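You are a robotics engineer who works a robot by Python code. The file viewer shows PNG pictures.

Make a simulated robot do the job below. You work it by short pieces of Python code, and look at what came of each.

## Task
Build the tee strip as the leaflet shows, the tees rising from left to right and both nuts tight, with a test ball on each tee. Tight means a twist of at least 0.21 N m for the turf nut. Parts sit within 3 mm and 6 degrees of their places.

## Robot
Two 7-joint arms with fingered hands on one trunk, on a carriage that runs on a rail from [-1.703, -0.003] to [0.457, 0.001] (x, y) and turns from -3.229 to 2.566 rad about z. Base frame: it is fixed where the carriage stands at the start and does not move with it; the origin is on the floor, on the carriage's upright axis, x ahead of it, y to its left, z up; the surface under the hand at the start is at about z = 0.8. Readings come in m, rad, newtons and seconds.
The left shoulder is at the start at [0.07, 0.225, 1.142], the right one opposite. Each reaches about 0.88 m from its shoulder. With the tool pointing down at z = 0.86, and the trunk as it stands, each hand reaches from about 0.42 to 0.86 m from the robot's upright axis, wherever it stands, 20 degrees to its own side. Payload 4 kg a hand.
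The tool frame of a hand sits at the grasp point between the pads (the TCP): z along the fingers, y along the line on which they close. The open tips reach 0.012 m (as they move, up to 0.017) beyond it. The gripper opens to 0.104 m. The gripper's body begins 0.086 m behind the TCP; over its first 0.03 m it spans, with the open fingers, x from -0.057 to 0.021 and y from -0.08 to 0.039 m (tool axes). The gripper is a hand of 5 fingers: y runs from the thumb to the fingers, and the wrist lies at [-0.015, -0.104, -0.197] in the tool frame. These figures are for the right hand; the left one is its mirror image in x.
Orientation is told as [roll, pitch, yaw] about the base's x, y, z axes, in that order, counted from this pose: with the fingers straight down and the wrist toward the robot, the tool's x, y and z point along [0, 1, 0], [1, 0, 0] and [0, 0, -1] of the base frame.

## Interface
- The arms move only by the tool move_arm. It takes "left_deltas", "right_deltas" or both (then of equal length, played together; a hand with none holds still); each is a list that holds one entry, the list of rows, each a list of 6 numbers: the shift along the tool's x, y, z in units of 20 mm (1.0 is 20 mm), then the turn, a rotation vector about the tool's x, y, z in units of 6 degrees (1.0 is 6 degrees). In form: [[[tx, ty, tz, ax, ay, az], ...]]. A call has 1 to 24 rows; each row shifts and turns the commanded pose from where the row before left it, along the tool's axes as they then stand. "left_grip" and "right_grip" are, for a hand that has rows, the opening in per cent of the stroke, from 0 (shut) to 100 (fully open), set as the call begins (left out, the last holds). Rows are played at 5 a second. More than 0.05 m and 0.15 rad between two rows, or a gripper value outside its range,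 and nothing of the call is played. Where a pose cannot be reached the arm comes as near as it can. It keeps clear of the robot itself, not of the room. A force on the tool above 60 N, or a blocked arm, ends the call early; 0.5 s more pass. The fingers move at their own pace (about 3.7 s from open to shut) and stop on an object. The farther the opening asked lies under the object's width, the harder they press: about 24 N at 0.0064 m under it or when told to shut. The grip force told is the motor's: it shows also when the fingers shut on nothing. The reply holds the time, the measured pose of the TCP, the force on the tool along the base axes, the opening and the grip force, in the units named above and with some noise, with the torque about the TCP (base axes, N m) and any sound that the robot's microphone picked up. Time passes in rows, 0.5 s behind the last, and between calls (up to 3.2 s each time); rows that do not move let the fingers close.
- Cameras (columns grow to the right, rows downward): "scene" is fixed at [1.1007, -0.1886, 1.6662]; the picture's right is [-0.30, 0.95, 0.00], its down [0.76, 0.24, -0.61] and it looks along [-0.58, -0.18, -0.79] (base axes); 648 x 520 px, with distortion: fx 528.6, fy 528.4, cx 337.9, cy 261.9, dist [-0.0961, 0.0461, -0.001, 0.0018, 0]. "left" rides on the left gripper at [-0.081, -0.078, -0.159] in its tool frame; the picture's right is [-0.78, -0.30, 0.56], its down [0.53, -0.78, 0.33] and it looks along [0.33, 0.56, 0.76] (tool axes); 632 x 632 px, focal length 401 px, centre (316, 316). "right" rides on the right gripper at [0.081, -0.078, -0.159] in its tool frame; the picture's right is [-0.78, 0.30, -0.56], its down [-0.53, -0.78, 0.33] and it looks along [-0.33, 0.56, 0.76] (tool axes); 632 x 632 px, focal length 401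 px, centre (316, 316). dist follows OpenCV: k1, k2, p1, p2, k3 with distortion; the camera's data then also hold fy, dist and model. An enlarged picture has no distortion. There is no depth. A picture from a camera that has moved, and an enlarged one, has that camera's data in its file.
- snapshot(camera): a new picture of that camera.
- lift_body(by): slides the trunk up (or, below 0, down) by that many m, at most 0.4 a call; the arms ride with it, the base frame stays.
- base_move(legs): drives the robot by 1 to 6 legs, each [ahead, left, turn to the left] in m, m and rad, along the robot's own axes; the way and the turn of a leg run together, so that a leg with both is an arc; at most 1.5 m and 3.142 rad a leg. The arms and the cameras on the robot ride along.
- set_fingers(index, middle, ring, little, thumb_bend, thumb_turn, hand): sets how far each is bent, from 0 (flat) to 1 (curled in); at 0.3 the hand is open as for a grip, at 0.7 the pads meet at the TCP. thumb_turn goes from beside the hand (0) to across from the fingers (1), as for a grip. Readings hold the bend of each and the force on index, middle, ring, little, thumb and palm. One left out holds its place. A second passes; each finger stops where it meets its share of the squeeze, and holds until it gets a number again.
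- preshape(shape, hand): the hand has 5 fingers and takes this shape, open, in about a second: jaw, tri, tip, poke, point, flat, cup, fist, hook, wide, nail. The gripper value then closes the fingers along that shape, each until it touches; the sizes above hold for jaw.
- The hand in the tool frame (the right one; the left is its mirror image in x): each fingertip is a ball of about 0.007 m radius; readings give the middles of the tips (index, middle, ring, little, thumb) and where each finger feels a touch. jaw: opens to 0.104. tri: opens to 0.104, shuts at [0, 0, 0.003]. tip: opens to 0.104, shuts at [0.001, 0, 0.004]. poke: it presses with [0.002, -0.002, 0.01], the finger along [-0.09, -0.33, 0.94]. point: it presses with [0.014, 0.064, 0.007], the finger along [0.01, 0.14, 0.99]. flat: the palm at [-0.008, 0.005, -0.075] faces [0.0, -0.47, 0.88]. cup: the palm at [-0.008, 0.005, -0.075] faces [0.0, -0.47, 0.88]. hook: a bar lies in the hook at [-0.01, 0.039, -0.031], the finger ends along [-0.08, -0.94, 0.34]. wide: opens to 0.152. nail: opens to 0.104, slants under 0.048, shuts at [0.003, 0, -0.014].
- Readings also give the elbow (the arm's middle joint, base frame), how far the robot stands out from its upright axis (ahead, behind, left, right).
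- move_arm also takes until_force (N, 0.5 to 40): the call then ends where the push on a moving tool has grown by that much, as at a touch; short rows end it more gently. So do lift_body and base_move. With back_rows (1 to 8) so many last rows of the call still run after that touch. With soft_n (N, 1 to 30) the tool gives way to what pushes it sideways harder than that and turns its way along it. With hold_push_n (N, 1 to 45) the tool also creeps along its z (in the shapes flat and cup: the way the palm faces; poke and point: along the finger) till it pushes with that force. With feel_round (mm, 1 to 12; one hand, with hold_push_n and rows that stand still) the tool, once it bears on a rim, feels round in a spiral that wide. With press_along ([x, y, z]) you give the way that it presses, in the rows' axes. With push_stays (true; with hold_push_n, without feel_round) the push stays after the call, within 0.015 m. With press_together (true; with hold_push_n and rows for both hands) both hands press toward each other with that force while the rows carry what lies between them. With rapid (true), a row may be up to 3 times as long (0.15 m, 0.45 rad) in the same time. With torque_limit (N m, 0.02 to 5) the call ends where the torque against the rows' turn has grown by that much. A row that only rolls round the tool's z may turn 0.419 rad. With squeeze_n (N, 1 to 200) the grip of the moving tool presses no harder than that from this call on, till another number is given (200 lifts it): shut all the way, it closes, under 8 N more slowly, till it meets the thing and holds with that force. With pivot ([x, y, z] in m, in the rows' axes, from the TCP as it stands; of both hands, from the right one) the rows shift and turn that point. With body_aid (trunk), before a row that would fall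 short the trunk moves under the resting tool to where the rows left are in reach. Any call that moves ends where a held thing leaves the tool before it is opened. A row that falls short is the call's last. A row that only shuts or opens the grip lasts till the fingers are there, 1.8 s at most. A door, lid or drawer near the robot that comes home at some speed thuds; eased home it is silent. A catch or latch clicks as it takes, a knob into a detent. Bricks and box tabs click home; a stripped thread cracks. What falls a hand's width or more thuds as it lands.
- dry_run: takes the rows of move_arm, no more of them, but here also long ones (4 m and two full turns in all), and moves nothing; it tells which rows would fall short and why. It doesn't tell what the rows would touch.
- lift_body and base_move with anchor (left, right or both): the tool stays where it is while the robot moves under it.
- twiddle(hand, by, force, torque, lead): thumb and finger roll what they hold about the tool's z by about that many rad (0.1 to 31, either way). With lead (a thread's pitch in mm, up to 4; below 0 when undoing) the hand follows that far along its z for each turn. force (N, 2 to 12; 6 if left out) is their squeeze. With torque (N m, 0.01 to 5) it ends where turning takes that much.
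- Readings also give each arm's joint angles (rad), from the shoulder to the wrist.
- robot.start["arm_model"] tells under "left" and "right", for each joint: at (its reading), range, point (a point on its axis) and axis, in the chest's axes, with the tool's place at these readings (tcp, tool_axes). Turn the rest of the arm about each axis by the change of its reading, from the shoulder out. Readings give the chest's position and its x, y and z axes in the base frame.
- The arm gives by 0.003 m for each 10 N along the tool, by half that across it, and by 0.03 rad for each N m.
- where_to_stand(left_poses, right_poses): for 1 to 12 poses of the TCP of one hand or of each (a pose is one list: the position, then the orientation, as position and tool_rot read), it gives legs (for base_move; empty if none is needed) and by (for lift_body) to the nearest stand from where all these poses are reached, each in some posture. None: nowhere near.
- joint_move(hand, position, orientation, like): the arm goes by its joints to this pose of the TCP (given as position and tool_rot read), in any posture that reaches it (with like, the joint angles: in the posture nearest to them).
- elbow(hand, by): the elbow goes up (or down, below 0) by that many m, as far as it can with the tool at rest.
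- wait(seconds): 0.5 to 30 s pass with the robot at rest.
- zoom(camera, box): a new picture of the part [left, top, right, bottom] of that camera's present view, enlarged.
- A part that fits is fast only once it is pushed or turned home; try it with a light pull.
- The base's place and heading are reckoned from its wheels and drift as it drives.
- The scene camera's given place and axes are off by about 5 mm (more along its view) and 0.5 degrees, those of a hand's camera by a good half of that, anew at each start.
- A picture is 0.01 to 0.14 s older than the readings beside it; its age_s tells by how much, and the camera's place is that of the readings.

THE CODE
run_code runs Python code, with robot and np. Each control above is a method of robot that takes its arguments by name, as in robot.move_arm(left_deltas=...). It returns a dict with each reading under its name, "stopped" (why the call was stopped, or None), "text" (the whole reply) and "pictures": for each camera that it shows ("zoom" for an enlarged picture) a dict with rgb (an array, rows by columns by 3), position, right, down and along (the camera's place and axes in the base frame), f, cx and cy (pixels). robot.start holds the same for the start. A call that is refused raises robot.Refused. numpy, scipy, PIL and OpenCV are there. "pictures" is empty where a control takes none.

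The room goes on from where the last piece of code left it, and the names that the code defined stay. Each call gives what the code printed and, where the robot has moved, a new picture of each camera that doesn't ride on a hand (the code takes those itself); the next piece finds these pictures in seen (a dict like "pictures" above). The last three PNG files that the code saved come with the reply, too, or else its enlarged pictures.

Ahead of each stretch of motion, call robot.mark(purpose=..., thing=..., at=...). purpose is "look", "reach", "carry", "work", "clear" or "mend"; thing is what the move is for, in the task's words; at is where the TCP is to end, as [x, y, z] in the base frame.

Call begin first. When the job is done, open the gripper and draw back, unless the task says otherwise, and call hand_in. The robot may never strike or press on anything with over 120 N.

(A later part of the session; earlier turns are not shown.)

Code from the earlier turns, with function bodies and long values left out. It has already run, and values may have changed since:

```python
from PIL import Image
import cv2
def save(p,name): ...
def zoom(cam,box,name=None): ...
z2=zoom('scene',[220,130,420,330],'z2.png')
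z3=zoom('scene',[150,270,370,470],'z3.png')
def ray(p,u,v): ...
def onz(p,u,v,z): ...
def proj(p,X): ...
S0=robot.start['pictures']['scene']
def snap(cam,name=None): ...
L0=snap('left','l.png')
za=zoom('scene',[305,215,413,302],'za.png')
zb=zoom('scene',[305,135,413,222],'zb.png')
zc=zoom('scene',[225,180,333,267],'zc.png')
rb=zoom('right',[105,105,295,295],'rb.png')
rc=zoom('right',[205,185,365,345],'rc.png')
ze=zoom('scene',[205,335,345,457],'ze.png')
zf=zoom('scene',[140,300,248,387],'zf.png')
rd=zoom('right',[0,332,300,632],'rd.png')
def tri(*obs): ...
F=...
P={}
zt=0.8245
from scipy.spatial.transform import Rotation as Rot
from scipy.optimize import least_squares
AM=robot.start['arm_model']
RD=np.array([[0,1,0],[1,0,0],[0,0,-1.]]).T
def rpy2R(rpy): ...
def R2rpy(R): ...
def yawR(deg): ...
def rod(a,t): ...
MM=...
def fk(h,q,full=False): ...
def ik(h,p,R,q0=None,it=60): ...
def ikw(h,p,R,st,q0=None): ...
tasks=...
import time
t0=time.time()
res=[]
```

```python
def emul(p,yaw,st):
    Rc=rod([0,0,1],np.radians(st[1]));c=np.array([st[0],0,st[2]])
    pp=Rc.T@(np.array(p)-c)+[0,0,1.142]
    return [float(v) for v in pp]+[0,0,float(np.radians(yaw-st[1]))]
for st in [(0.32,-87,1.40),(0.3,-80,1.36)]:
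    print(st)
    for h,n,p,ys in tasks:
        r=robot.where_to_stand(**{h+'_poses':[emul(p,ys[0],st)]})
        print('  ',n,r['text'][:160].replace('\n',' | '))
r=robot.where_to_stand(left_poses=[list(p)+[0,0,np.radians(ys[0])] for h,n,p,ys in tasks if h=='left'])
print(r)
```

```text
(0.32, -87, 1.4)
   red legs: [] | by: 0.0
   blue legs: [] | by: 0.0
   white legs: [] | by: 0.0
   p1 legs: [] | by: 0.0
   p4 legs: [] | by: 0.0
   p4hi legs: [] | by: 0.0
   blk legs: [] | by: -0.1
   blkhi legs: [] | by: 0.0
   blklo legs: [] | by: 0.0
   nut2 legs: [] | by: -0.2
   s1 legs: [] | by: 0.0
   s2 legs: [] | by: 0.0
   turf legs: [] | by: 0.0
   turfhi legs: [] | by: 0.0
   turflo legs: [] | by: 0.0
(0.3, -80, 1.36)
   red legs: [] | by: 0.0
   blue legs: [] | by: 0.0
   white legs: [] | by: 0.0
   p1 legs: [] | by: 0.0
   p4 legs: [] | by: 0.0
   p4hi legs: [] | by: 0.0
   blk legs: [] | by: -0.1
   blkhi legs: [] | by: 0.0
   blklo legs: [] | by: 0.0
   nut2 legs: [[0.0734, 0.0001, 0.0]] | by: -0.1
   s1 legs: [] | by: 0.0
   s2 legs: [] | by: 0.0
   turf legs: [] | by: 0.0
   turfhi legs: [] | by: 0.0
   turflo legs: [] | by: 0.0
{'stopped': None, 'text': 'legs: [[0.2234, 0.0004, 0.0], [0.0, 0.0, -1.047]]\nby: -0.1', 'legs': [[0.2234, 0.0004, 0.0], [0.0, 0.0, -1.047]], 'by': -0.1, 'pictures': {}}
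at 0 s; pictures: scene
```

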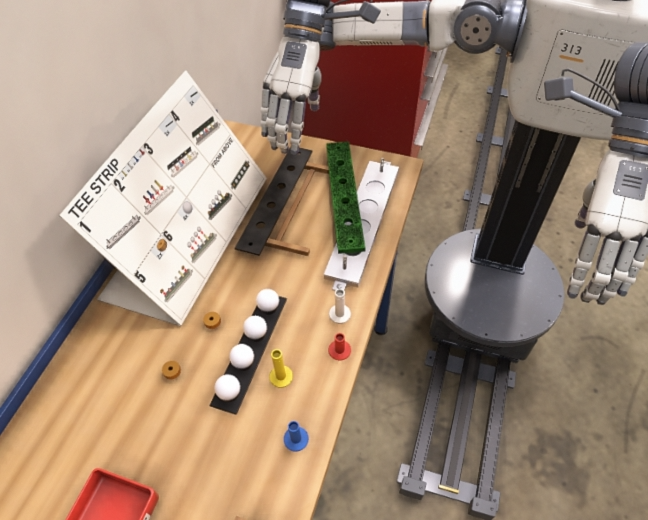

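```python
for st in [(0.33,-90,1.33),(0.33,-90,1.30),(0.30,-90,1.30),(0.35,-95,1.32),(0.3,-80,1.26)]:
    print(st)
    s=''
    for h,n,p,ys in tasks:
        r=robot.where_to_stand(**{h+'_poses':[emul(p,ys[0],st)]})
        q,err,mg,pts=ikw(h,p,yawR(ys[0]),st)
        print('  ',n,r['legs'],r['by'],np.round(q,2),round(err,4),round(mg,2),np.round(pts[3],2))
```

```text
(0.33, -90, 1.33)
   red [] 0.0 [-0.59  0.52 -0.05  2.2  -0.13 -1.13  0.99] 0.0 0.31 [0.72 0.08 1.07]
   blue [] 0.0 [-0.41  0.29  0.6   1.92  0.39 -1.06  0.11] 0.0 0.59 [0.66 0.04 1.03]
   white [] 0.0 [-0.41  0.47 -0.29  2.26 -0.27 -1.38  1.05] 0.0 0.25 [0.7  0.03 1.04]
   p1 [] 0.0 [-0.15  0.42 -0.69  2.16 -0.25 -1.31  0.83] 0.0 0.36 [ 0.68 -0.04  1.02]
   p4 [] 0.0 [ 0.03 -0.05 -0.98  1.9  -0.53 -1.55  0.88] 0.0 0.35 [ 0.52 -0.09  0.99]
   p4hi [] 0.0 [ 0.02 -0.22 -0.92  2.07 -0.62 -1.76  0.63] 0.0 0.19 [ 0.47 -0.09  1.  ]
   blk [] 0.0 [ 0.56  0.21 -1.04  1.39  0.04 -1.17  1.03] 0.0 0.61 [ 0.61 -0.26  1.05]
   blkhi [] 0.0 [-0.11  0.05 -0.76  2.19 -0.46 -1.57  0.63] 0.0 0.32 [ 0.56 -0.05  0.99]
   blklo [] 0.0 [-0.06  0.21 -0.87  1.93 -0.42 -1.32  0.93] 0.0 0.58 [ 0.61 -0.06  0.99]
   nut2 [] -0.1 [ 0.33  0.59 -0.24  1.21  0.26 -0.92  0.66] 0.0 1.0 [ 0.74 -0.18  1.07]
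   s1 [] 0.0 [-0.18  0.6  -0.63  2.2  -0.12 -1.23  0.88] 0.0 0.31 [ 0.74 -0.04  1.05]
   s2 [] 0.0 [ 0.15 -0.1  -1.13  1.66 -0.48 -1.53  1.09] 0.0 0.3 [ 0.5  -0.13  1.  ]
   turf [] 0.0 [ 0.18  0.38 -0.9   1.87  0.02 -1.13  0.62] 0.0 0.64 [-0.01 -0.14  1.02]
   turfhi [] 0.0 [-0.07 -0.03 -0.83  2.14 -0.52 -1.61  0.65] 0.0 0.37 [ 0.13 -0.06  0.99]
   turflo [] 0.0 [-0.03  0.13 -0.92  1.89 -0.46 -1.38  0.94] 0.0 0.53 [ 0.08 -0.07  0.99]
(0.33, -90, 1.3)
   red [] 0.0 [-0.6   0.5   0.01  2.29 -0.09 -1.21  0.92] 0.0 0.22 [0.72 0.08 1.04]
   blue [] 0.0 [-0.4   0.31  0.63  1.99  0.41 -1.15  0.12] 0.0 0.52 [0.67 0.04 1.  ]
   white [] 0.0 [-0.4   0.42 -0.24  2.35 -0.25 -1.45  0.96] 0.0 0.17 [0.69 0.03 1.01]
   p1 [] 0.0 [-0.15  0.39 -0.66  2.24 -0.23 -1.4   0.76] 0.0 0.27 [ 0.67 -0.04  0.98]
   p4 [] 0.0 [ 0.01 -0.09 -0.95  1.96 -0.55 -1.62  0.8 ] 0.0 0.31 [ 0.51 -0.09  0.96]
   p4hi [] 0.0 [ 0.03 -0.28 -0.91  2.11 -0.66 -1.83  0.56] 0.0 0.12 [ 0.45 -0.09  0.98]
   blk [] 0.0 [ 0.59  0.23 -1.04  1.47  0.08 -1.24  1.03] 0.0 0.63 [ 0.62 -0.27  1.03]
   blkhi [] 0.0 [-0.11 -0.02 -0.74  2.25 -0.49 -1.64  0.54] 0.0 0.26 [ 0.54 -0.05  0.96]
   blklo [] 0.0 [-0.08  0.18 -0.84  2.01 -0.42 -1.39  0.85] 0.0 0.5 [ 0.6  -0.06  0.96]
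   nut2 [] -0.1 [ 0.33  0.65 -0.26  1.3   0.3  -0.99  0.68] 0.0 1.01 [ 0.76 -0.18  1.05]
   s1 [] 0.0 [-0.15  0.62 -0.61  2.28 -0.09 -1.32  0.86] 0.0 0.23 [ 0.74 -0.04  1.02]
   s2 [] 0.0 [ 0.14 -0.13 -1.1   1.73 -0.51 -1.59  1.02] 0.0 0.27 [ 0.49 -0.13  0.97]
   turf [] 0.0 [ 0.22  0.4  -0.91  1.95  0.05 -1.21  0.63] 0.0 0.56 [-0.01 -0.15  0.99]
   turfhi [] 0.0 [-0.07 -0.09 -0.81  2.19 -0.55 -1.68  0.57] 0.0 0.31 [ 0.15 -0.06  0.96]
   turflo [] 0.0 [-0.05  0.1  -0.89  1.97 -0.47 -1.45  0.86] 0.0 0.5 [ 0.09 -0.07  0.96]
(0.3, -90, 1.3)
   red [] 0.0 [-0.6   0.34  0.19  2.26  0.01 -1.15  0.66] 0.0 0.25 [0.64 0.09 1.03]
   blue [] 0.0 [-0.37  0.34  0.69  1.92  0.47 -1.15  0.05] 0.0 0.59 [0.65 0.03 1.  ]
   white [] 0.0 [-0.42  0.59 -0.21  2.34 -0.13 -1.42  1.07] 0.0 0.17 [0.71 0.03 1.03]
   p1 [] 0.0 [-0.15  0.51 -0.63  2.27 -0.15 -1.36  0.81] 0.0 0.25 [ 0.68 -0.04  1.  ]
   p4 [] 0.0 [-0.03 -0.05 -0.89  2.04 -0.54 -1.6   0.74] 0.0 0.35 [ 0.49 -0.07  0.96]
   p4hi [] 0.0 [-0.01 -0.24 -0.86  2.19 -0.65 -1.82  0.49] 0.0 0.16 [ 0.43 -0.08  0.97]
   blk [] 0.0 [ 0.55  0.28 -0.97  1.52  0.08 -1.23  0.97] 0.0 0.69 [ 0.6  -0.25  1.02]
   blkhi [] 0.0 [-0.13  0.04 -0.67  2.31 -0.43 -1.63  0.51] 0.0 0.21 [ 0.53 -0.04  0.96]
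   blklo [] 0.0 [-0.11  0.25 -0.79  2.07 -0.38 -1.37  0.83] 0.0 0.45 [ 0.6  -0.05  0.97]
   nut2 [] -0.1 [ 0.34  0.67 -0.22  1.23  0.35 -0.95  0.61] 0.0 1.06 [ 0.73 -0.18  1.05]
   s1 [] 0.0 [-0.17  0.73 -0.58  2.29 -0.02 -1.25  0.91] 0.0 0.22 [ 0.74 -0.04  1.04]
   s2 [] 0.0 [ 0.07 -0.08 -1.03  1.82 -0.52 -1.56  0.94] 0.0 0.32 [ 0.48 -0.11  0.96]
   turf [] 0.0 [ 0.26  0.34 -0.97  1.91  0.02 -1.24  0.68] 0.0 0.61 [-0.02 -0.16  0.99]
   turfhi [] 0.0 [-0.03 -0.14 -0.87  2.12 -0.59 -1.7   0.62] 0.0 0.26 [ 0.14 -0.07  0.97]
   turflo [] 0.0 [-0.01  0.04 -0.95  1.9  -0.5  -1.47  0.9 ] 0.0 0.44 [ 0.08 -0.08  0.96]
(0.35, -95, 1.32)
   red [] 0.0 [-0.69  0.37  0.06  2.27 -0.17 -1.14  0.91] 0.0 0.24 [0.71 0.08 1.06]
   blue [] 0.0 [-0.46  0.18  0.72  2.01  0.39 -1.1   0.07] 0.0 0.51 [0.65 0.04 1.02]
   white [] 0.0 [-0.49  0.4  -0.23  2.33 -0.32 -1.41  1.05] 0.0 0.19 [0.71 0.03 1.03]
   p1 [] 0.0 [-0.21  0.39 -0.64  2.21 -0.3  -1.36  0.84] 0.0 0.31 [ 0.69 -0.05  1.  ]
   p4 [] 0.0 [ 0.   -0.08 -0.93  1.92 -0.58 -1.59  0.88] 0.0 0.32 [ 0.52 -0.1   0.98]
   p4hi [] 0.0 [ 0.01 -0.25 -0.89  2.08 -0.68 -1.79  0.64] 0.0 0.15 [ 0.47 -0.1   0.99]
   blk [] 0.0 [ 0.52  0.25 -0.96  1.46  0.01 -1.23  1.05] 0.0 0.65 [ 0.62 -0.27  1.04]
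   blkhi [] 0.0 [-0.14  0.01 -0.73  2.22 -0.53 -1.6   0.63] 0.0 0.29 [ 0.56 -0.05  0.98]
   blklo [] 0.0 [-0.11  0.18 -0.83  1.97 -0.47 -1.37  0.94] 0.0 0.55 [ 0.62 -0.07  0.98]
   nut2 [] -0.1 [ 0.19  0.67 -0.16  1.35  0.26 -0.97  0.74] 0.0 1.03 [ 0.77 -0.18  1.06]
   s1 [] 0.0 [-0.23  0.6  -0.6   2.26 -0.18 -1.29  0.94] 0.0 0.26 [ 0.76 -0.06  1.04]
   s2 [] 0.0 [ 0.15 -0.12 -1.08  1.67 -0.52 -1.57  1.1 ] 0.0 0.28 [ 0.51 -0.14  0.99]
   turf [] 0.0 [ 0.24  0.38 -0.94  1.86  0.08 -1.13  0.57] 0.0 0.65 [ 0.   -0.13  1.01]
   turfhi [] 0.0 [-0.03 -0.03 -0.85  2.15 -0.47 -1.63  0.6 ] 0.0 0.37 [ 0.14 -0.05  0.98]
   turflo [] 0.0 [ 0.    0.14 -0.95  1.91 -0.41 -1.38  0.88] 0.0 0.54 [ 0.09 -0.06  0.98]
(0.3, -80, 1.26)
   red [] 0.0 [-0.26  0.91 -0.33  2.3   0.1  -1.31  1.16] 0.0 0.21 [0.79 0.05 1.05]
   blue [] 0.0 [-0.34  0.78  0.27  1.95  0.53 -1.11  0.49] 0.0 0.56 [0.76 0.07 1.03]
   white [] 0.0 [-0.12  0.56 -0.41  2.35 -0.07 -1.59  0.96] 0.0 0.16 [0.7  0.02 0.97]
   p1 [] 0.0 [ 0.07  0.42 -0.78  2.26 -0.06 -1.5   0.71] 0.0 0.25 [ 0.66 -0.04  0.95]
   p4 [] 0.0 [ 0.08 -0.14 -1.02  2.01 -0.48 -1.69  0.67] 0.0 0.26 [ 0.48 -0.08  0.93]
   p4hi [] 0.0 [ 1.6  -0.04 -1.83  2.12  0.87 -1.62  2.05] 0.0 0.37 [ 0.56 -0.37  1.26]
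   blk [] 0.0 [ 0.77  0.17 -1.21  1.45  0.23 -1.25  1.01] 0.0 0.57 [ 0.61 -0.26  1.02]
   blkhi [] 0.0 [ 0.03 -0.06 -0.81  2.27 -0.39 -1.76  0.44] 0.0 0.24 [ 0.5  -0.06  0.92]
   blklo [] 0.0 [ 0.01  0.15 -0.9   2.07 -0.32 -1.47  0.7 ] 0.0 0.44 [ 0.57 -0.04  0.92]
   nut2 [[0.0734, 0.0001, 0.0]] 0.0 [ 0.6   0.57 -0.48  1.18  0.37 -1.02  0.6 ] 0.0 0.97 [ 0.74 -0.18  1.03]
   s1 [] 0.0 [ 0.12  0.66 -0.77  2.3   0.1  -1.4   0.81] 0.0 0.22 [ 0.74 -0.04  0.99]
   s2 [] 0.0 [ 0.17 -0.18 -1.16  1.8  -0.45 -1.64  0.88] 0.0 0.22 [ 0.47 -0.11  0.93]
   turf [] 0.0 [ 0.17  0.46 -0.82  2.12  0.02 -1.38  0.74] 0.0 0.4 [-0.03 -0.2   0.96]
   turfhi [] 0.0 [-0.1  -0.21 -0.74  2.29 -0.71 -1.79  0.5 ] 0.0 0.19 [ 0.17 -0.08  0.93]
   turflo [] 0.0 [-0.13  0.01 -0.77  2.1  -0.59 -1.56  0.79] 0.0 0.41 [ 0.1  -0.08  0.92]
at 0 s; pictures: scene
```

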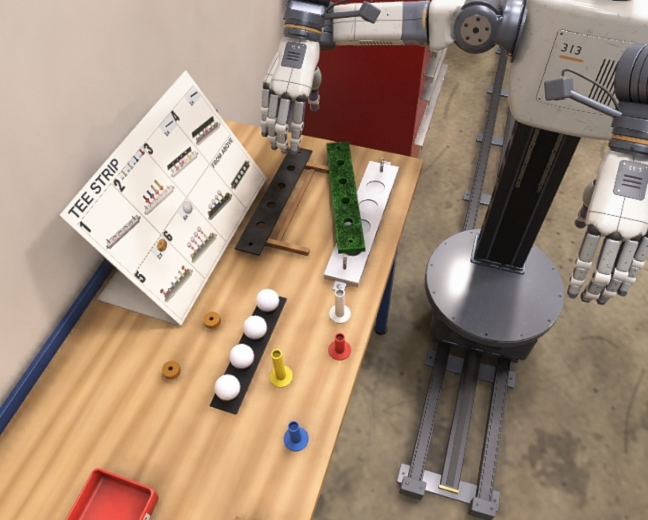

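```python
robot.mark(purpose='reach',thing='turf strip',at=[0.30,-0.425,0.835])
r=robot.lift_body(by=0.19)
print(r['text'])
R1=snap('right','r.png')
zg2=zoom('scene',[260,0,520,208],'zg.png')
```

```text
time: 2.9
left_position: [0.6248, -0.0195, 1.3377]
left_tool_rot: [-0.001, 0.0, 0.002]
left_ft_force: [-0.9, -0.1, 0.3]
left_ft_torque: [0.0, -0.01, 0.01]
left_width: 0.1035
left_grip_force: 0.1
left_shape: jaw
left_bend: [0.3, 0.3, 0.3, 0.3, 0.3, 0.97]
left_finger forces: [0.1, 0.0, 0.0, 0.0, 0.0, 0.1]
left_fingertips: [[-0.0059, 0.0581, 0.0024], [0.0116, 0.059, 0.0041], [0.0281, 0.0598, -0.0007], [0.0426, 0.0571, -0.0192], [-0.0001, -0.0583, 0.002]]
left_joint angles: [1.424, -0.098, -0.618, 1.328, 0.396, -2.009, 0.7]
left_elbow: [0.4088, 0.1785, 1.3005]
right_position: [0.4338, -0.4633, 1.2922]
right_tool_rot: [0.0, -0.002, 0.001]
right_ft_force: [0.1, -0.5, -0.4]
right_ft_torque: [0.01, 0.02, 0.01]
right_width: 0.1039
right_grip_force: 0.1
right_shape: jaw
right_bend: [0.3, 0.3, 0.3, 0.3, 0.3, 0.97]
right_finger forces: [0.1, 0.0, 0.0, 0.1, 0.0, 0.1]
right_fingertips: [[0.0057, 0.0574, 0.0035], [-0.0107, 0.0588, 0.0047], [-0.0276, 0.059, 0.0], [-0.0429, 0.0573, -0.0194], [0.0002, -0.0587, 0.0019]]
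right_joint angles: [0.182, 1.381, 0.494, 1.984, 1.424, -1.658, 0.321]
right_elbow: [0.0985, -0.5611, 1.2811]
trunk travel left (down, up): [-0.827, 0.113]
robot x, y, heading: [0.001, -0.0013, -0.005]
stands out: [0.701, 1.924, 0.285, 0.628]
chest position: [0.0002, 0.0002, 1.3335]
chest axes: [[1.0, 0.0, -0.0003], [0.0, 1.0, 0.0001], [0.0003, -0.0001, 1.0]]
at 3 s; pictures: scene, r.png, zg.png
```

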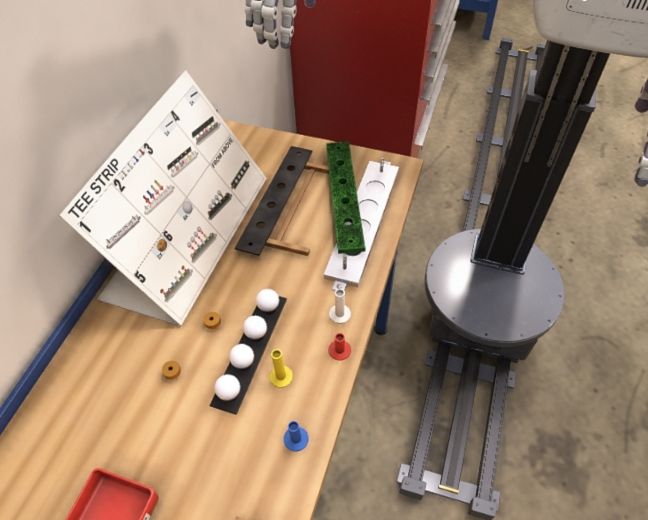

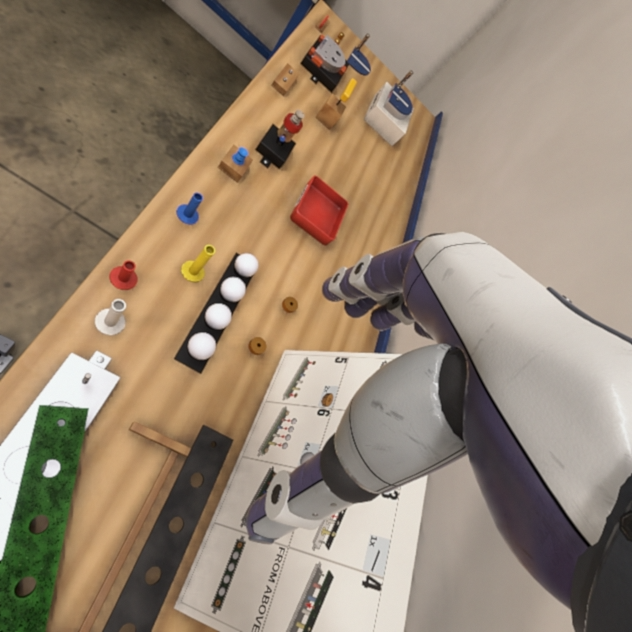

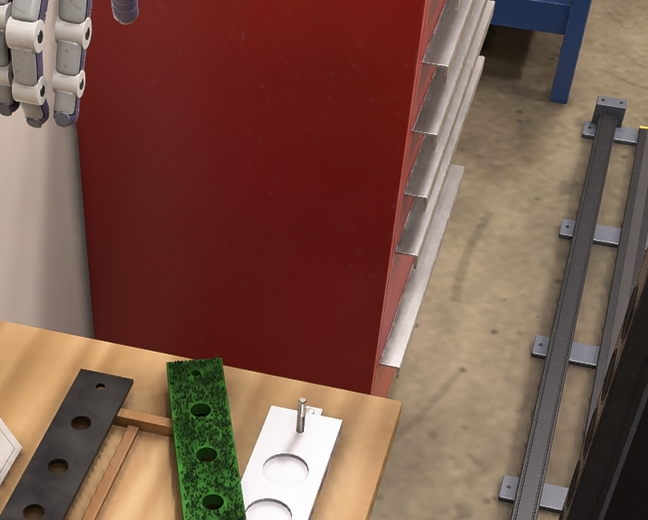

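```python
from scipy import ndimage as ndi
CORR={'scene':np.zeros(6),'left':np.zeros(6),'right':np.zeros(6)}  # camera-frame shift, rotvec
def camR(p):
    M=np.stack([p['right'],p['down'],p['along']],1).astype(float);u,_,vt=np.linalg.svd(M);return u@vt
def cor(p,cam,c=None):
    c=CORR[cam] if c is None else c
    M=camR(p);q=dict(p);q['position']=np.array(p['position'])+M@c[:3];M=M@Rot.from_rotvec(c[3:]).as_matrix()
    q['right'],q['down'],q['along']=M.T;return q
def ortho(p,c,half,n=240,ax=None):
    if ax is None: ax=(np.array([1.,0,0]),np.array([0,-1.,0]))
    hx,hy=(half,half) if np.isscalar(half) else half
    res=2*hx/n;m=int(round(2*hy/res))
    gx,gy=np.meshgrid((np.arange(n)-(n-1)/2)*res,(np.arange(m)-(m-1)/2)*res)
    X=np.array(c)+gx[...,None]*ax[0]+gy[...,None]*ax[1]
    uv=proj(p,X.reshape(-1,3)).reshape(m,n,2).astype(np.float32)-0.5
    return cv2.remap(p['rgb'],uv[...,0],uv[...,1],cv2.INTER_CUBIC,borderMode=cv2.BORDER_REPLICATE),res,ax
def fitcirc(img,r0,rtol,search,arc=None):
    g=np.sqrt(img.astype(np.float32)+4);g=cv2.GaussianBlur(g,(0,0),1.2)
    gx=cv2.Sobel(g,cv2.CV_32F,1,0)/8;gy=cv2.Sobel(g,cv2.CV_32F,0,1)/8
    n=img.shape[0];c0=n//2;s=int(search);best=(-1,)
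    th=np.linspace(0,2*np.pi,72,endpoint=False) if arc is None else np.linspace(arc[0],arc[1],60)
    G=[np.pad(np.tanh(np.linalg.norm(gx*np.cos(t)+gy*np.sin(t),axis=2)/0.3)-0.5*np.tanh(np.linalg.norm(-gx*np.sin(t)+gy*np.cos(t),axis=2)/0.3),n) for t in th]
    for r in np.arange(r0-rtol,r0+rtol+.1,1.0):
        acc=np.zeros((2*s+1,2*s+1))
        for t,Gt in zip(th,G):
            x=n+c0+int(round(r*np.cos(t)));y=n+c0+int(round(r*np.sin(t)))
            acc+=Gt[y-s:y+s+1,x-s:x+s+1]
        i=np.unravel_index(acc.argmax(),acc.shape)
        if acc[i]>best[0]:best=(acc[i],c0+i[1]-s,c0+i[0]-s,r)
    sc=best[0]/len(th);par=np.array(best[1:],float)
    for it in range(2):
        pts=[];ws=[]
        for t in th:
            rr=par[2]+np.arange(-3,3.01,.25);xs=par[0]+rr*np.cos(t);ys=par[1]+rr*np.sin(t)
            v=np.linalg.norm([ndi.map_coordinates(gx[...,k],[ys,xs],order=1)*np.cos(t)+ndi.map_coordinates(gy[...,k],[ys,xs],order=1)*np.sin(t) for k in range(3)],axis=0)
            j=v.argmax()
            if 0<j<len(rr)-1: pts.append((xs[j],ys[j]));ws.append(min(v[j],.3)/.3)
        if len(pts)<8: return par,0,np.zeros((0,2))
        pts=np.array(pts);ws=np.array(ws)
        par=least_squares(lambda a:ws*(np.hypot(pts[:,0]-a[0],pts[:,1]-a[1])-a[2]),par,loss='cauchy',f_scale=.5).x
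    return par,sc,pts
def zoomat(cam,base,X,half):
    pc=cor(base,cam);u,v=proj(pc,X)[0];d=(np.array(X)-pc['position'])@pc['along']
    H,W=base['rgb'].shape[:2]
    if d<0.03 or not(3<u<W-3 and 3<v<H-3): return None
    h=min(max(W/12,1.35*half*base['f']/d),W/2);hv=h*H/W
    u=np.clip(u,h,W-h);v=np.clip(v,hv,H-hv)
    return zoom(cam,[int(round(u-h)),int(round(v-hv)),int(round(u+h)),int(round(v+hv))])
FEAT={}
def measure(cam,names,search=0.006,base=None,fname='m.png',rt=0.0006):
    base=base or snap(cam);out={};ims=[]
    for k in names:
        X,r,kind=FEAT[k];X=np.array(X,float);half=r+search+0.002
        z=zoomat(cam,base,X,half)
        if z is None: continue
        pc=cor(z,cam);ax=None;arc=None
        if kind=='s':
            d=X-pc['position'];d/=np.linalg.norm(d);a=np.cross(d,[0,1.,0]);a/=np.linalg.norm(a);ax=(a,np.cross(d,a))
        img,res,ax=ortho(pc,X,half,200,ax)
        par,sc,pts=fitcirc(img,r/res,max(rt,0.04*r)/res,search/res,arc)
        Y=X+(par[0]-99.5)*res*ax[0]+(par[1]-99.5)*res*ax[1]
        u,v=proj(pc,Y)[0]
        out[k]=dict(cam=cam,pose={a:np.array(z[a]) for a in('position','right','down','along')},xy=np.array([(u-z['cx'])/z['f'],(v-z['cy'])/z['f']]),Y=Y,r=par[2]*res,sc=sc)
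        im=img.copy()
        for q in pts: cv2.circle(im,(int(round(q[0])),int(round(q[1]))),0,(255,0,255),-1)
        cv2.drawMarker(im,(int(round(par[0])),int(round(par[1]))),(255,0,255),0,7)
        cv2.putText(im,'%s %.2f'%(k,sc),(3,13),0,.45,(0,255,255),1);ims.append(im)
        print('%-10s'%k,Y,'d',np.round((Y-X)*1e3,1),'r %.2f sc %.2f'%(par[2]*res*1e3,sc))
    if ims:
        nc=min(6,len(ims))
        while len(ims)%nc: ims.append(np.zeros_like(ims[0]))
        Image.fromarray(np.vstack([np.hstack(ims[i:i+nc]) for i in range(0,len(ims),nc)])).save(fname)
    return out
for k in ['red_top','blue_top','white_top','yel_top']: FEAT[k]=[P[k],0.0072,'c']
for k in ['ball1','ball2','ball3','ball4']: FEAT[k]=[P[k],0.0215,'s']
for k in ['nut1','nut2']: FEAT[k]=[P[k],0.0042,'c']
for k in ['stud1top','stud2top']: FEAT[k]=[P[k],0.0032,'c']
for k in ['pock3','pock4']: FEAT[k]=[P[k],0.0225,'c']
for k in ['blk_h1','blk_h2','blk_h3','blk_h4','turf_h1','turf_h2','turf_h3','turf_h4']: FEAT[k]=[P[k].copy(),0.0102,'c']
P['turf_s1']=P['turfh1']
for k in ['blk_s1','blk_s2','turf_s1','turf_s2']: FEAT[k]=[P[k].copy(),0.0048,'c']
mS=measure('scene',list(FEAT),fname='m1.png')
mR1=measure('right',list(FEAT),fname='m2.png')
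print([mR1[k]['pose']['position'] for k in list(mR1)[:4]])
```

```text
red_top    [ 0.6644 -0.3209  0.8573] d [-0.4  2.7  0. ] r 6.86 sc 0.89
blue_top   [ 0.8427 -0.341   0.8689] d [-0.2  2.3  0. ] r 6.90 sc 0.90
white_top  [ 0.5909 -0.3435  0.8822] d [-0.2  2.8  0. ] r 6.85 sc 0.87
yel_top    [ 0.7453 -0.4041  0.8946] d [0.1 2.5 0. ] r 6.87 sc 0.85
ball1      [ 0.6191 -0.4766  0.8385] d [-0.3  2.4 -0.7] r 21.15 sc 0.87
ball2      [ 0.6805 -0.4765  0.8384] d [-0.3  2.4 -0.7] r 21.15 sc 0.86
ball3      [ 0.7419 -0.4765  0.8384] d [-0.1  2.3 -0.8] r 21.12 sc 0.87
ball4      [ 0.8033 -0.4764  0.8382] d [-0.2  2.4 -0.8] r 21.12 sc 0.87
nut1       [ 0.6819 -0.5657  0.8266] d [0.8 2.7 0. ] r 4.18 sc 0.91
nut2       [ 0.7973 -0.5912  0.8262] d [0.5 2.6 0. ] r 4.20 sc 0.89
stud1top   [ 0.4937 -0.3632  0.8626] d [-1.   2.7  0. ] r 3.00 sc 0.65
stud2top   [ 0.199  -0.3634  0.8626] d [-0.2  0.2  0. ] r 3.03 sc 0.87
pock3      [ 0.3163 -0.363   0.8245] d [-0.  -0.2  0. ] r 21.71 sc 0.70
pock4      [ 0.2548 -0.363   0.8245] d [0.4 0.1 0. ] r 21.76 sc 0.74
blk_h1     [ 0.4417 -0.5647  0.8301] d [0.6 2.2 0. ] r 9.91 sc 0.74
blk_h2     [ 0.3811 -0.5644  0.8311] d [0.9 2.6 0. ] r 9.91 sc 0.76
blk_h3     [ 0.3213 -0.5638  0.8328] d [1.1 2.6 0. ] r 9.87 sc 0.75
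blk_h4     [ 0.2562 -0.5656  0.829 ] d [ 0.5 -0.1  0. ] r 9.91 sc 0.83
turf_h1    [ 0.3851 -0.3887  0.8389] d [0.  3.2 0. ] r 9.92 sc 0.79
turf_h2    [ 0.3292 -0.4117  0.8397] d [-0.3  2.9  0. ] r 9.83 sc 0.80
turf_h3    [ 0.2718 -0.435   0.8387] d [0.3 0.2 0. ] r 9.83 sc 0.80
turf_h4    [ 0.2154 -0.4581  0.8387] d [0.4 0.  0. ] r 9.78 sc 0.81
blk_s1     [ 0.4959 -0.5648  0.8298] d [0.8 2.5 0. ] r 4.57 sc 0.88
blk_s2     [ 0.2017 -0.5656  0.829 ] d [ 0.4 -0.1  0. ] r 4.51 sc 0.75
turf_s1    [ 0.435  -0.3682  0.8389] d [-0.3  3.1  0. ] r 4.56 sc 0.88
turf_s2    [ 0.1654 -0.4786  0.8387] d [-0.1  0.   0. ] r 4.55 sc 0.83
red_top    [ 0.6685 -0.3269  0.8573] d [ 3.7 -3.4  0. ] r 6.91 sc 0.89
blue_top   [ 0.8486 -0.3467  0.8689] d [ 5.7 -3.4  0. ] r 6.84 sc 0.89
white_top  [ 0.5944 -0.3497  0.8822] d [ 3.4 -3.5  0. ] r 6.87 sc 0.89
yel_top    [ 0.7501 -0.4104  0.8946] d [ 4.9 -3.8  0. ] r 6.87 sc 0.87
ball1      [ 0.6222 -0.4831  0.841 ] d [ 2.9 -4.1  1.9] r 21.25 sc 0.90
ball2      [ 0.6836 -0.483   0.8412] d [ 2.9 -4.   2.1] r 21.26 sc 0.89
ball3      [ 0.7449 -0.4828  0.8416] d [ 2.9 -4.   2.5] r 21.29 sc 0.88
ball4      [ 0.8064 -0.4826  0.8417] d [ 2.8 -3.9  2.7] r 21.22 sc 0.88
nut1       [ 0.6853 -0.5733  0.8266] d [ 4.1 -4.9  0. ] r 4.11 sc 0.90
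nut2       [ 0.8021 -0.599   0.8262] d [ 5.2 -5.3  0. ] r 4.08 sc 0.90
stud1top   [ 0.4976 -0.3695  0.8626] d [ 2.9 -3.6  0. ] r 3.05 sc 0.89
blk_h1     [ 0.4432 -0.5722  0.8301] d [ 2.1 -5.3  0. ] r 9.98 sc 0.80
blk_h2     [ 0.382  -0.5719  0.8311] d [ 1.8 -4.9  0. ] r 9.96 sc 0.81
blk_h3     [ 0.321  -0.5715  0.8328] d [ 0.8 -5.1  0. ] r 9.92 sc 0.79
turf_h1    [ 0.3874 -0.3957  0.8389] d [ 2.3 -3.9  0. ] r 9.77 sc 0.83
turf_h2    [ 0.3314 -0.4186  0.8397] d [ 1.9 -4.   0. ] r 9.42 sc 0.86
turf_h3    [ 0.2763 -0.4407  0.8387] d [ 4.8 -5.5  0. ] r 9.93 sc 0.61
blk_s1     [ 0.4976 -0.5722  0.8298] d [ 2.5 -4.9  0. ] r 4.65 sc 0.65
turf_s1    [ 0.438  -0.3752  0.8389] d [ 2.6 -3.9  0. ] r 4.65 sc 0.84
[array([ 0.3554, -0.3839,  1.4497]), array([ 0.3554, -0.3839,  1.4497]), array([ 0.3554, -0.3839,  1.4497]), array([ 0.3554, -0.3839,  1.4497])]
at 3 s; pictures: m1.png, m2.png
```

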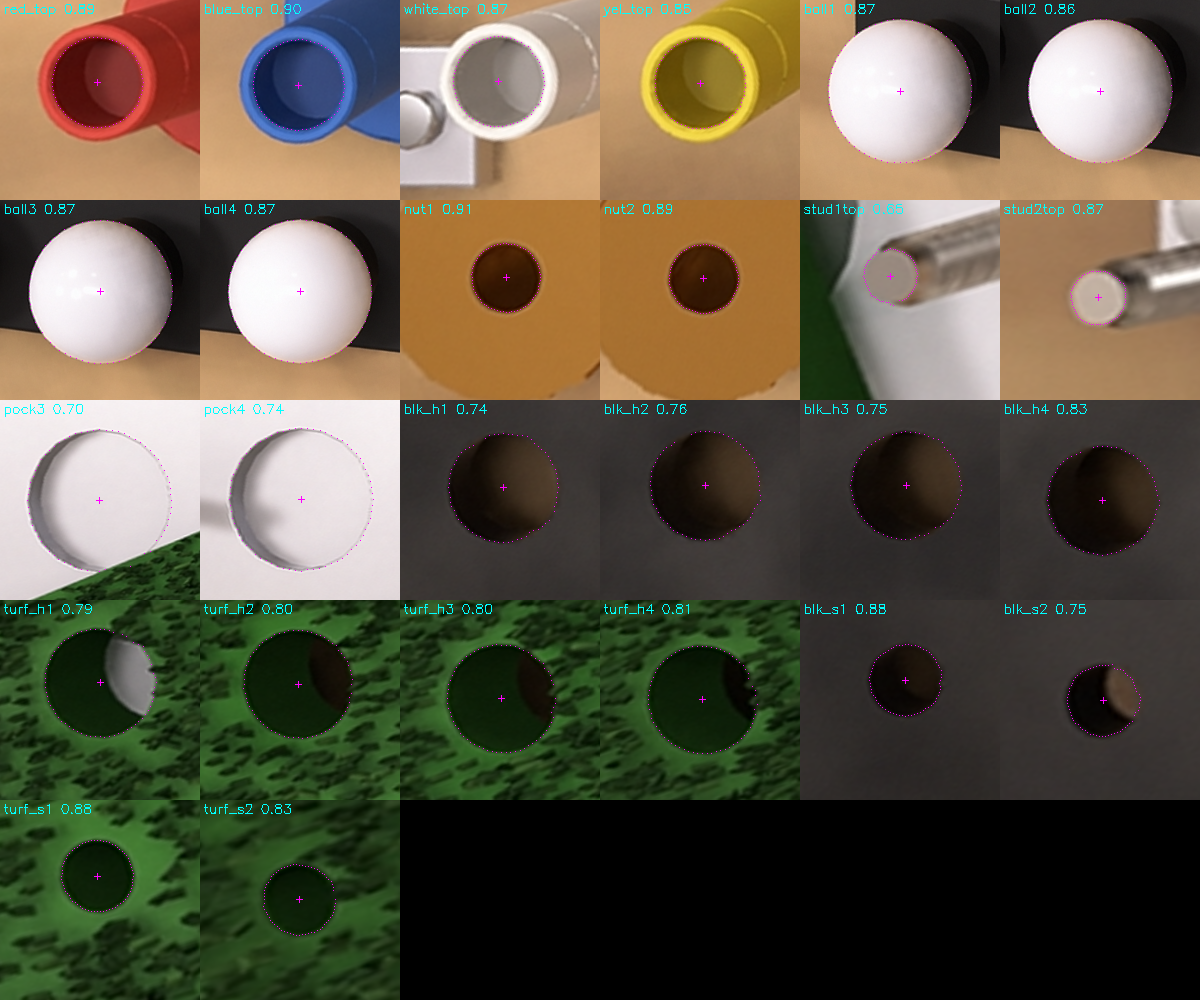

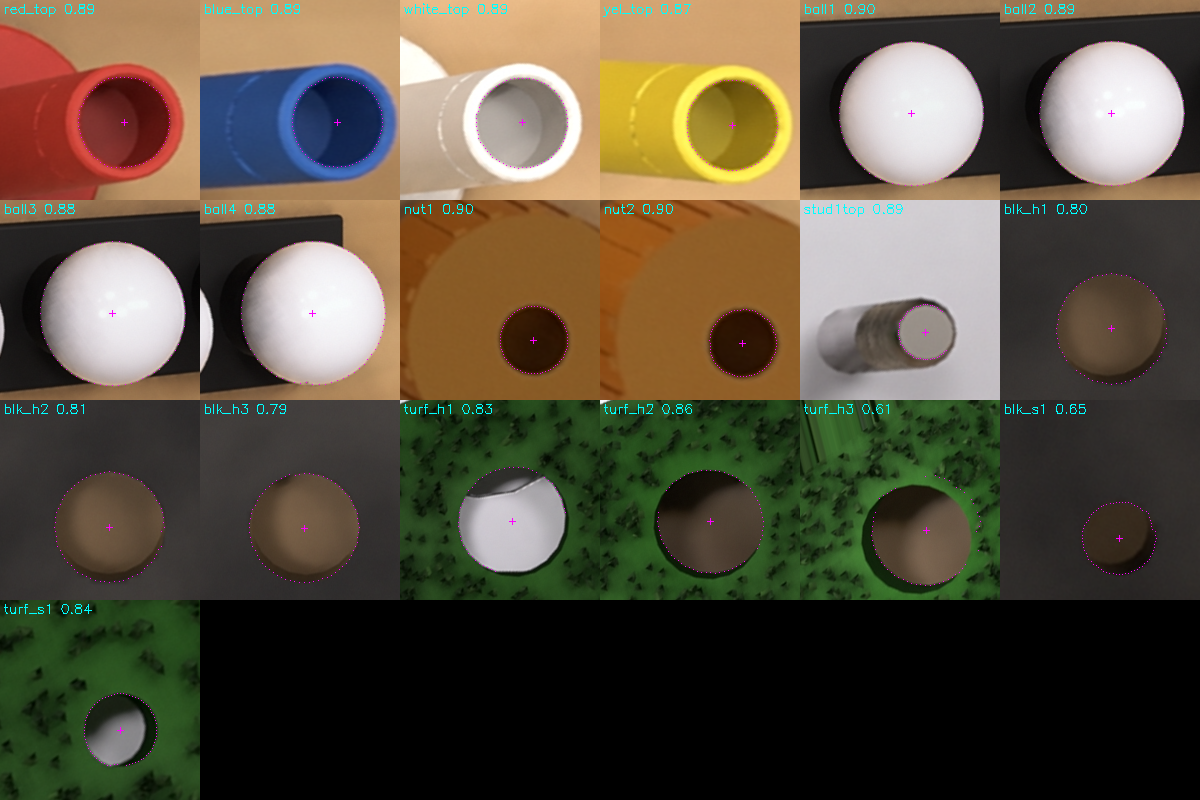

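```python
for k in ['red_fl','blue_fl','white_fl','yel_fl']: FEAT[k]=[P[k].copy(),0.0205,'c']
for k in ['nut1','nut2']: FEAT[k+'o']=[P[k].copy(),0.016,'c']
mS2=measure('scene',['red_fl','blue_fl','white_fl','yel_fl','nut1o','nut2o'],fname='m1.png',rt=0.0015)
ST=dict(r)
def upd(r):
    for k,v in r.items():
        if k not in('pictures',): ST[k]=v
    return r
ST={}
rs=robot.snapshot(camera='left');print(rs.keys())
```

```text
red_fl     [ 0.6646 -0.3207  0.8113] d [-0.2  2.4  0. ] r 21.03 sc 0.79
blue_fl    [ 0.8427 -0.3407  0.8112] d [-0.1  2.4  0. ] r 20.92 sc 0.79
white_fl   [ 0.5904 -0.3434  0.8109] d [-1.1  2.4  0. ] r 20.79 sc 0.75
yel_fl     [ 0.7452 -0.4038  0.812 ] d [0.  2.3 0. ] r 20.74 sc 0.74
nut1o      [ 0.6819 -0.5657  0.8266] d [0.7 2.7 0. ] r 15.34 sc 0.79
nut2o      [ 0.7972 -0.5912  0.8262] d [0.4 2.6 0. ] r 15.33 sc 0.75
dict_keys(['stopped', 'text', 'taken', 'pictures'])
at 3 s; pictures: m1.png
```

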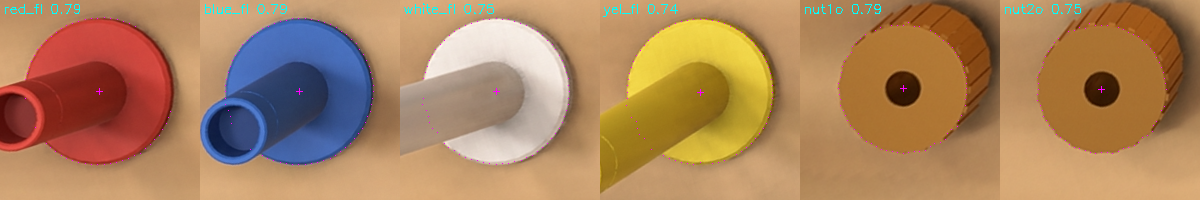

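```python
ST={'left_position':[0.6248,-0.0195,1.3377],'left_tool_rot':[-0.001,0,0.002],'right_position':[0.4338,-0.4633,1.2922],'right_tool_rot':[0,-0.002,0.001]}
def pose(h): return np.array(ST[h+'_position'],float),rpy2R(ST[h+'_tool_rot'])
def dense(p0,R0,wps,blend=0.03):
    Ps=[np.array(p0,float)]+[np.array(w[0],float) for w in wps]
    Vs=[np.zeros(3)]+[Rot.from_matrix(w[1]@R0.T).as_rotvec() for w in wps]
    Q=np.hstack([np.array(Ps),np.array(Vs)*0.33]);pts=[Q[0]]
    for i in range(1,len(Q)-1):
        a,b=Q[i-1]-Q[i],Q[i+1]-Q[i];la,lb=np.linalg.norm(a),np.linalg.norm(b)
        A=Q[i]+a*min(blend/max(la,1e-9),.5);B=Q[i]+b*min(blend/max(lb,1e-9),.5)
        for t in np.linspace(0,1,15): pts.append((1-t)**2*A+2*t*(1-t)*Q[i]+t*t*B)
    pts.append(Q[-1]);pts=np.array(pts);d=np.diff(pts,axis=0)
    s=np.r_[0,np.cumsum(np.maximum(np.linalg.norm(d[:,:3],axis=1),np.linalg.norm(d[:,3:],axis=1))+1e-12)]
    return pts,s
def prof(n):
    k=np.arange(n)+.5;ramp=max(1,min(3,n/3));w=np.minimum(1,np.minimum(k,n-k)/ramp+.12);return np.cumsum(w)/w.sum()
def nrows(L,step):
    n=1
    while L*np.diff(np.r_[0,prof(n)]).max()>step and n<24:n+=1
    return n
def mkrows(p0,R0,pts,s,n):
    rows=[];p,R=np.array(p0),R0
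    for f in prof(n):
        q=np.array([np.interp(f*s[-1],s,pts[:,j]) for j in range(6)])
        Rn=Rot.from_rotvec(q[3:]/0.33).as_matrix()@R0
        rows.append([float(v) for v in np.r_[R.T@(q[:3]-p)/0.02,np.degrees(Rot.from_matrix(R.T@Rn).as_rotvec())/6]]);p,R=q[:3],Rn
    return rows
def brief(r,hs=('left','right'),fing=False):
    print('t',r.get('time'),'stopped',r.get('stopped'))
    for h in hs:
        print(h,r.get(h+'_position'),np.round(np.degrees(r.get(h+'_tool_rot')),2),'F',r.get(h+'_ft_force'),'T',r.get(h+'_ft_torque'),'w',r.get(h+'_width'),'g',r.get(h+'_grip_force'),'q',r.get(h+'_joint angles'),'el',r.get(h+'_elbow'))
        if fing: print('   ',{k:v for k,v in r.items() if k.startswith(h) and any(s in k for s in('finger','bend','touch','shape'))})
    ex={k:v for k,v in r.items() if k not in robot.start and 'touch' not in k}
    if ex: print('   ',ex)
def go(left=None,right=None,step=0.035,blend=0.03,dry=False,still=0,fing=False,**kw):
    D={h:dense(*pose(h),w,blend) for h,w in(('left',left),('right',right)) if w}
    n=max(nrows(d[1][-1],step) for d in D.values())
    a={h+'_deltas':[mkrows(*pose(h),*d,n)+[[0.]*6]*still] for h,d in D.items()}
    if dry:
        r=robot.dry_run(**a);print(n,'rows:',r['text']);return r
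    r=upd(robot.move_arm(**a,**kw));brief(r,list(D),fing);return r
stand=(0.33,-87)
def body(p,yaw):
    Rc=rod([0,0,1],np.radians(stand[1]));return Rc.T@(np.array(p)-[stand[0],0,0]),yawR(yaw-stand[1])
wl=[body([0.665,-0.39,1.05],-80)];wr=[body([0.27,-0.45,1.05],-75)]
print(wl[0][0],wr[0][0])
go(wl,wr,dry=True)
```

```text
[0.407  0.3141 1.05  ] [ 0.4462 -0.0835  1.05  ]
17 rows: every row is in reach
left fingertips at the last pose, as now bent (base frame): [[0.466, 0.315, 1.048], [0.465, 0.332, 1.047], [0.463, 0.349, 1.051], [0.459, 0.364, 1.07], [0.349, 0.307, 1.049]]
right fingertips at the last pose, as now bent (base frame): [[0.501, -0.066, 1.046], [0.506, -0.083, 1.045], [0.509, -0.099, 1.049], [0.511, -0.114, 1.068], [0.388, -0.096, 1.047]]
at 3 s; pictures: scene
```

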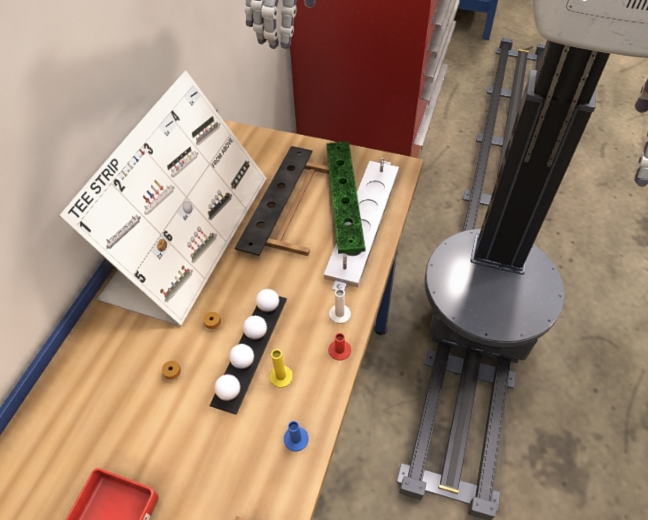

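```python
for uv in [(97,200),(298,0),(103,298),(76,218),(0,185),(88,112)]:
    print(uv,onz(L0,*uv,0.8),onz(L0,*uv,0.95))
print(onz(L0,412,148,0),onz(L0,440,146,0))
```

```text
(97, 200) [1.8703 0.7515 0.8   ] [1.4794 0.5    0.95  ]
(298, 0) [ 1.8123 -0.1551  0.8   ] [ 1.4385 -0.1391  0.95  ]
(103, 298) [1.3871 0.7159 0.8   ] [1.1387 0.4749 0.95  ]
(76, 218) [1.896  0.8812 0.8   ] [1.4975 0.5915 0.95  ]
(0, 185) [3.0203 1.7374 0.8   ] [2.2901 1.195  0.95  ]
(88, 112) [2.6092 0.8323 0.8   ] [2.0002 0.557  0.95  ]
[ 1.9493 -0.2303  0.    ] [ 1.8558 -0.3183  0.    ]
at 3 s; pictures: none, as the robot has not moved
```

```python
robot.mark(purpose='reach',thing='turf strip',at=[0.30,-0.425,0.835])
r=go(wl,wr,left_grip=50,right_grip=80)
print(r['stands out'],r['chest position'])
if not r['stopped']:
    r=upd(robot.base_move(legs=[[0.33,0,0],[0,0,float(np.radians(-87))]]))
    print(r['text'])
    R2=snap('right','r.png');L2=snap('left','l.png')
```

```text
t 7.3 stopped None
left [0.4082, 0.3145, 1.0505] [0.17 0.   6.93] F [-0.3, 0.0, -0.1] T [0.0, -0.01, 0.03] w 0.0515 g 0.1 q [0.852, 1.499, -1.192, 2.443, 0.651, -1.141, 1.278] el [0.1085, 0.5642, 1.3078]
right [0.4459, -0.0857, 1.0475] [-0.29  0.34 11.97] F [-0.2, 0.2, -0.1] T [0.02, -0.01, 0.0] w 0.0847 g 0.0 q [0.644, 0.567, -0.908, 2.292, 0.417, -1.712, 0.918] el [0.2552, -0.3916, 1.1049]
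    {"left joints allow a turn about the tool's z of": [4.189, -1.571], "right joints allow a turn about the tool's z of": [0.349, -4.189]}
[0.677, 1.924, 0.631, 0.471] [-0.0002, -0.0001, 1.335]
time: 13.3
left_position: [0.6608, -0.3971, 1.052]
left_tool_rot: [0.003, 0.0, -1.419]
left_ft_force: [-0.6, -0.4, -0.2]
left_ft_torque: [0.01, 0.02, -0.01]
left_width: 0.0515
left_grip_force: 0.0
left_shape: jaw
left_bend: [0.5, 0.5, 0.5, 0.5, 0.5, 1.0]
left_finger forces: [0.0, 0.0, 0.0, 0.0, 0.0, 0.1]
left_fingertips: [[-0.0056, 0.0332, 0.0035], [0.0113, 0.0328, 0.0049], [0.0269, 0.0337, 0.0007], [0.0418, 0.0365, -0.0117], [0.0004, -0.0336, 0.0027]]
left_joint angles: [0.852, 1.497, -1.192, 2.445, 0.649, -1.143, 1.278]
left_elbow: [0.9023, -0.0906, 1.313]
right_position: [0.2633, -0.4471, 1.0482]
right_tool_rot: [-0.004, 0.007, -1.333]
right_ft_force: [0.3, -0.3, 0.0]
right_ft_torque: [-0.01, 0.01, 0.01]
right_width: 0.0847
right_grip_force: 0.0
right_shape: jaw
right_bend: [0.38, 0.38, 0.38, 0.38, 0.37, 0.98]
right_finger forces: [0.0, 0.0, 0.0, 0.0, 0.1, 0.0]
right_fingertips: [[0.0058, 0.048, 0.0038], [-0.0103, 0.049, 0.0044], [-0.0274, 0.0501, -0.0001], [-0.0434, 0.0496, -0.0152], [0.0002, -0.0498, 0.0025]]
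right_joint angles: [0.644, 0.567, -0.908, 2.292, 0.419, -1.71, 0.916]
right_elbow: [-0.0534, -0.2699, 1.1049]
trunk travel left (down, up): [-0.829, 0.111]
robot x, y, heading: [0.3333, 0.0005, -1.542]
stands out: [0.521, 0.228, 0.631, 2.261]
chest position: [0.3352, 0.0009, 1.3344]
chest axes: [[0.0299, -0.9996, 0.0001], [0.9996, 0.0299, -0.0003], [0.0003, 0.0001, 1.0]]
at 13 s; pictures: scene, r.png, l.png
```

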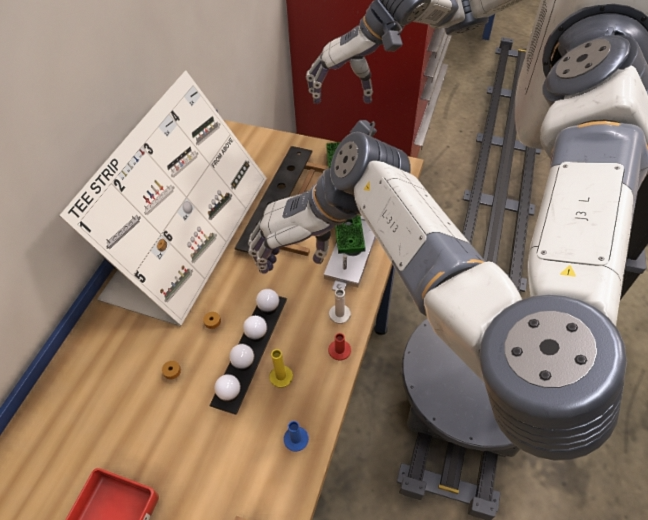

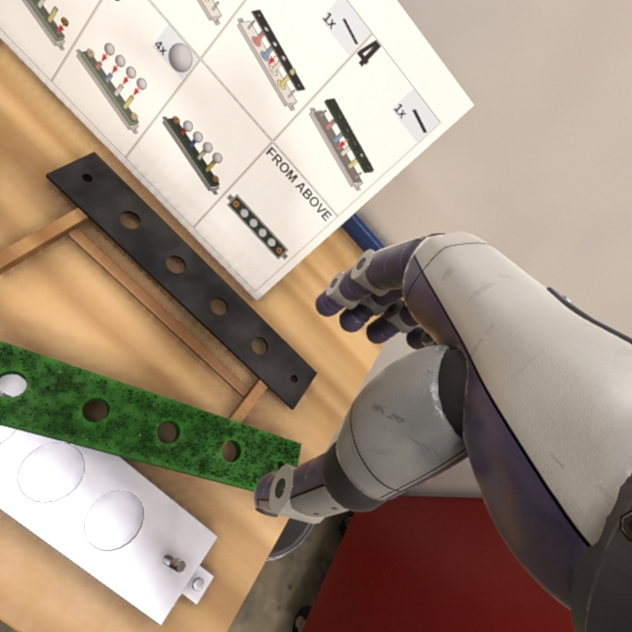

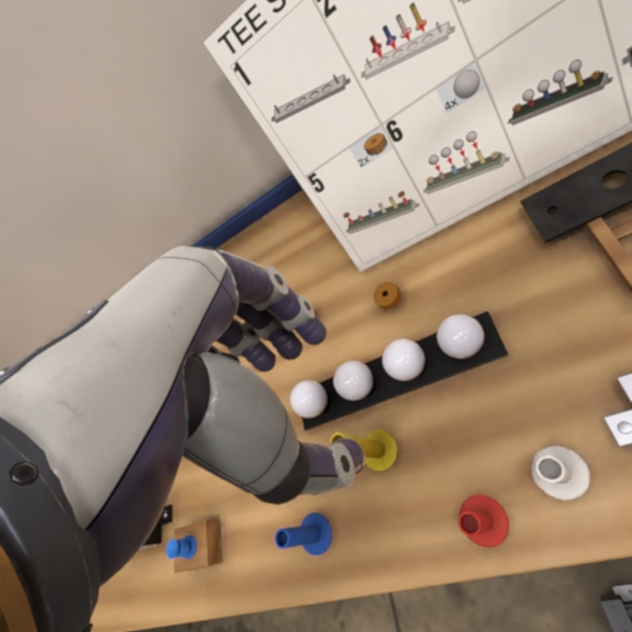

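```python
for k in ['red_top','blue_top','white_top','yel_top']: FEAT[k][1]=0.00695
for k in ['pock3','pock4']: FEAT[k][1]=0.022
for k in FEAT:
    if '_h' in k: FEAT[k][1]=0.010
    if k.endswith(('_s1','_s2')): FEAT[k][1]=0.0046
    if k.startswith('ball'): FEAT[k][1]=0.02135
    if k.startswith('stud'): FEAT[k][1]=0.00305
mL2=measure('left',['red_top','blue_top','white_top','ball1','ball2','ball3','ball4','nut1','blk_s1','blk_h1'],search=0.012,fname='m1.png',rt=0.0004)
mR2=measure('right',['stud2top','pock3','pock4','blk_s1','blk_h1','blk_h2','blk_h3','blk_h4','blk_s2','turf_h2','turf_h3','turf_h4'],search=0.012,fname='m2.png',rt=0.0004)
```

```text
red_top    [ 0.6679 -0.3301  0.8573] d [ 3.1 -6.6  0. ] r 6.79 sc 0.92
blue_top   [ 0.8419 -0.3488  0.8689] d [-1.  -5.4  0. ] r 6.68 sc 0.91
white_top  [ 0.5964 -0.3524  0.8822] d [ 5.3 -6.1  0. ] r 6.69 sc 0.92
ball1      [ 0.6245 -0.4814  0.8408] d [ 5.2 -2.4  1.6] r 20.51 sc 0.90
ball2      [ 0.684  -0.4811  0.8409] d [ 3.3 -2.1  1.8] r 20.50 sc 0.88
ball3      [ 0.7437 -0.4808  0.8407] d [ 1.7 -2.1  1.6] r 20.56 sc 0.88
ball4      [ 0.8037 -0.4808  0.8399] d [ 0.2 -2.1  0.9] r 20.59 sc 0.89
nut1       [ 0.6857 -0.5693  0.8266] d [ 4.5 -0.8  0. ] r 4.03 sc 0.92
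blk_s1     [ 0.5043 -0.5684  0.8298] d [ 9.1 -1.1  0. ] r 4.50 sc 0.81
stud2top   [ 0.2012 -0.3724  0.8626] d [ 2.  -8.8  0. ] r 3.11 sc 0.67
pock3      [ 0.3166 -0.3721  0.8245] d [ 0.2 -9.3  0. ] r 21.64 sc 0.78
pock4      [ 0.2557 -0.3723  0.8245] d [ 1.3 -9.1  0. ] r 21.61 sc 0.77
blk_s1     [ 0.4926 -0.5724  0.8298] d [-2.5 -5.1  0. ] r 4.58 sc 0.86
blk_h1     [ 0.4386 -0.5724  0.8301] d [-2.5 -5.5  0. ] r 9.90 sc 0.86
blk_h2     [ 0.3778 -0.5721  0.8311] d [-2.4 -5.1  0. ] r 9.86 sc 0.87
blk_h3     [ 0.3173 -0.5712  0.8328] d [-2.9 -4.9  0. ] r 9.81 sc 0.86
blk_h4     [ 0.2563 -0.5737  0.829 ] d [ 0.6 -8.1  0. ] r 9.91 sc 0.84
blk_s2     [ 0.2023 -0.5738  0.829 ] d [ 1.  -8.3  0. ] r 4.57 sc 0.86
turf_h2    [ 0.3273 -0.4206  0.8397] d [-2.2 -6.   0. ] r 9.81 sc 0.86
turf_h3    [ 0.2712 -0.4438  0.8387] d [-0.3 -8.6  0. ] r 9.82 sc 0.86
turf_h4    [ 0.2152 -0.4668  0.8387] d [ 0.2 -8.7  0. ] r 9.80 sc 0.83
at 13 s; pictures: m1.png, m2.png
```

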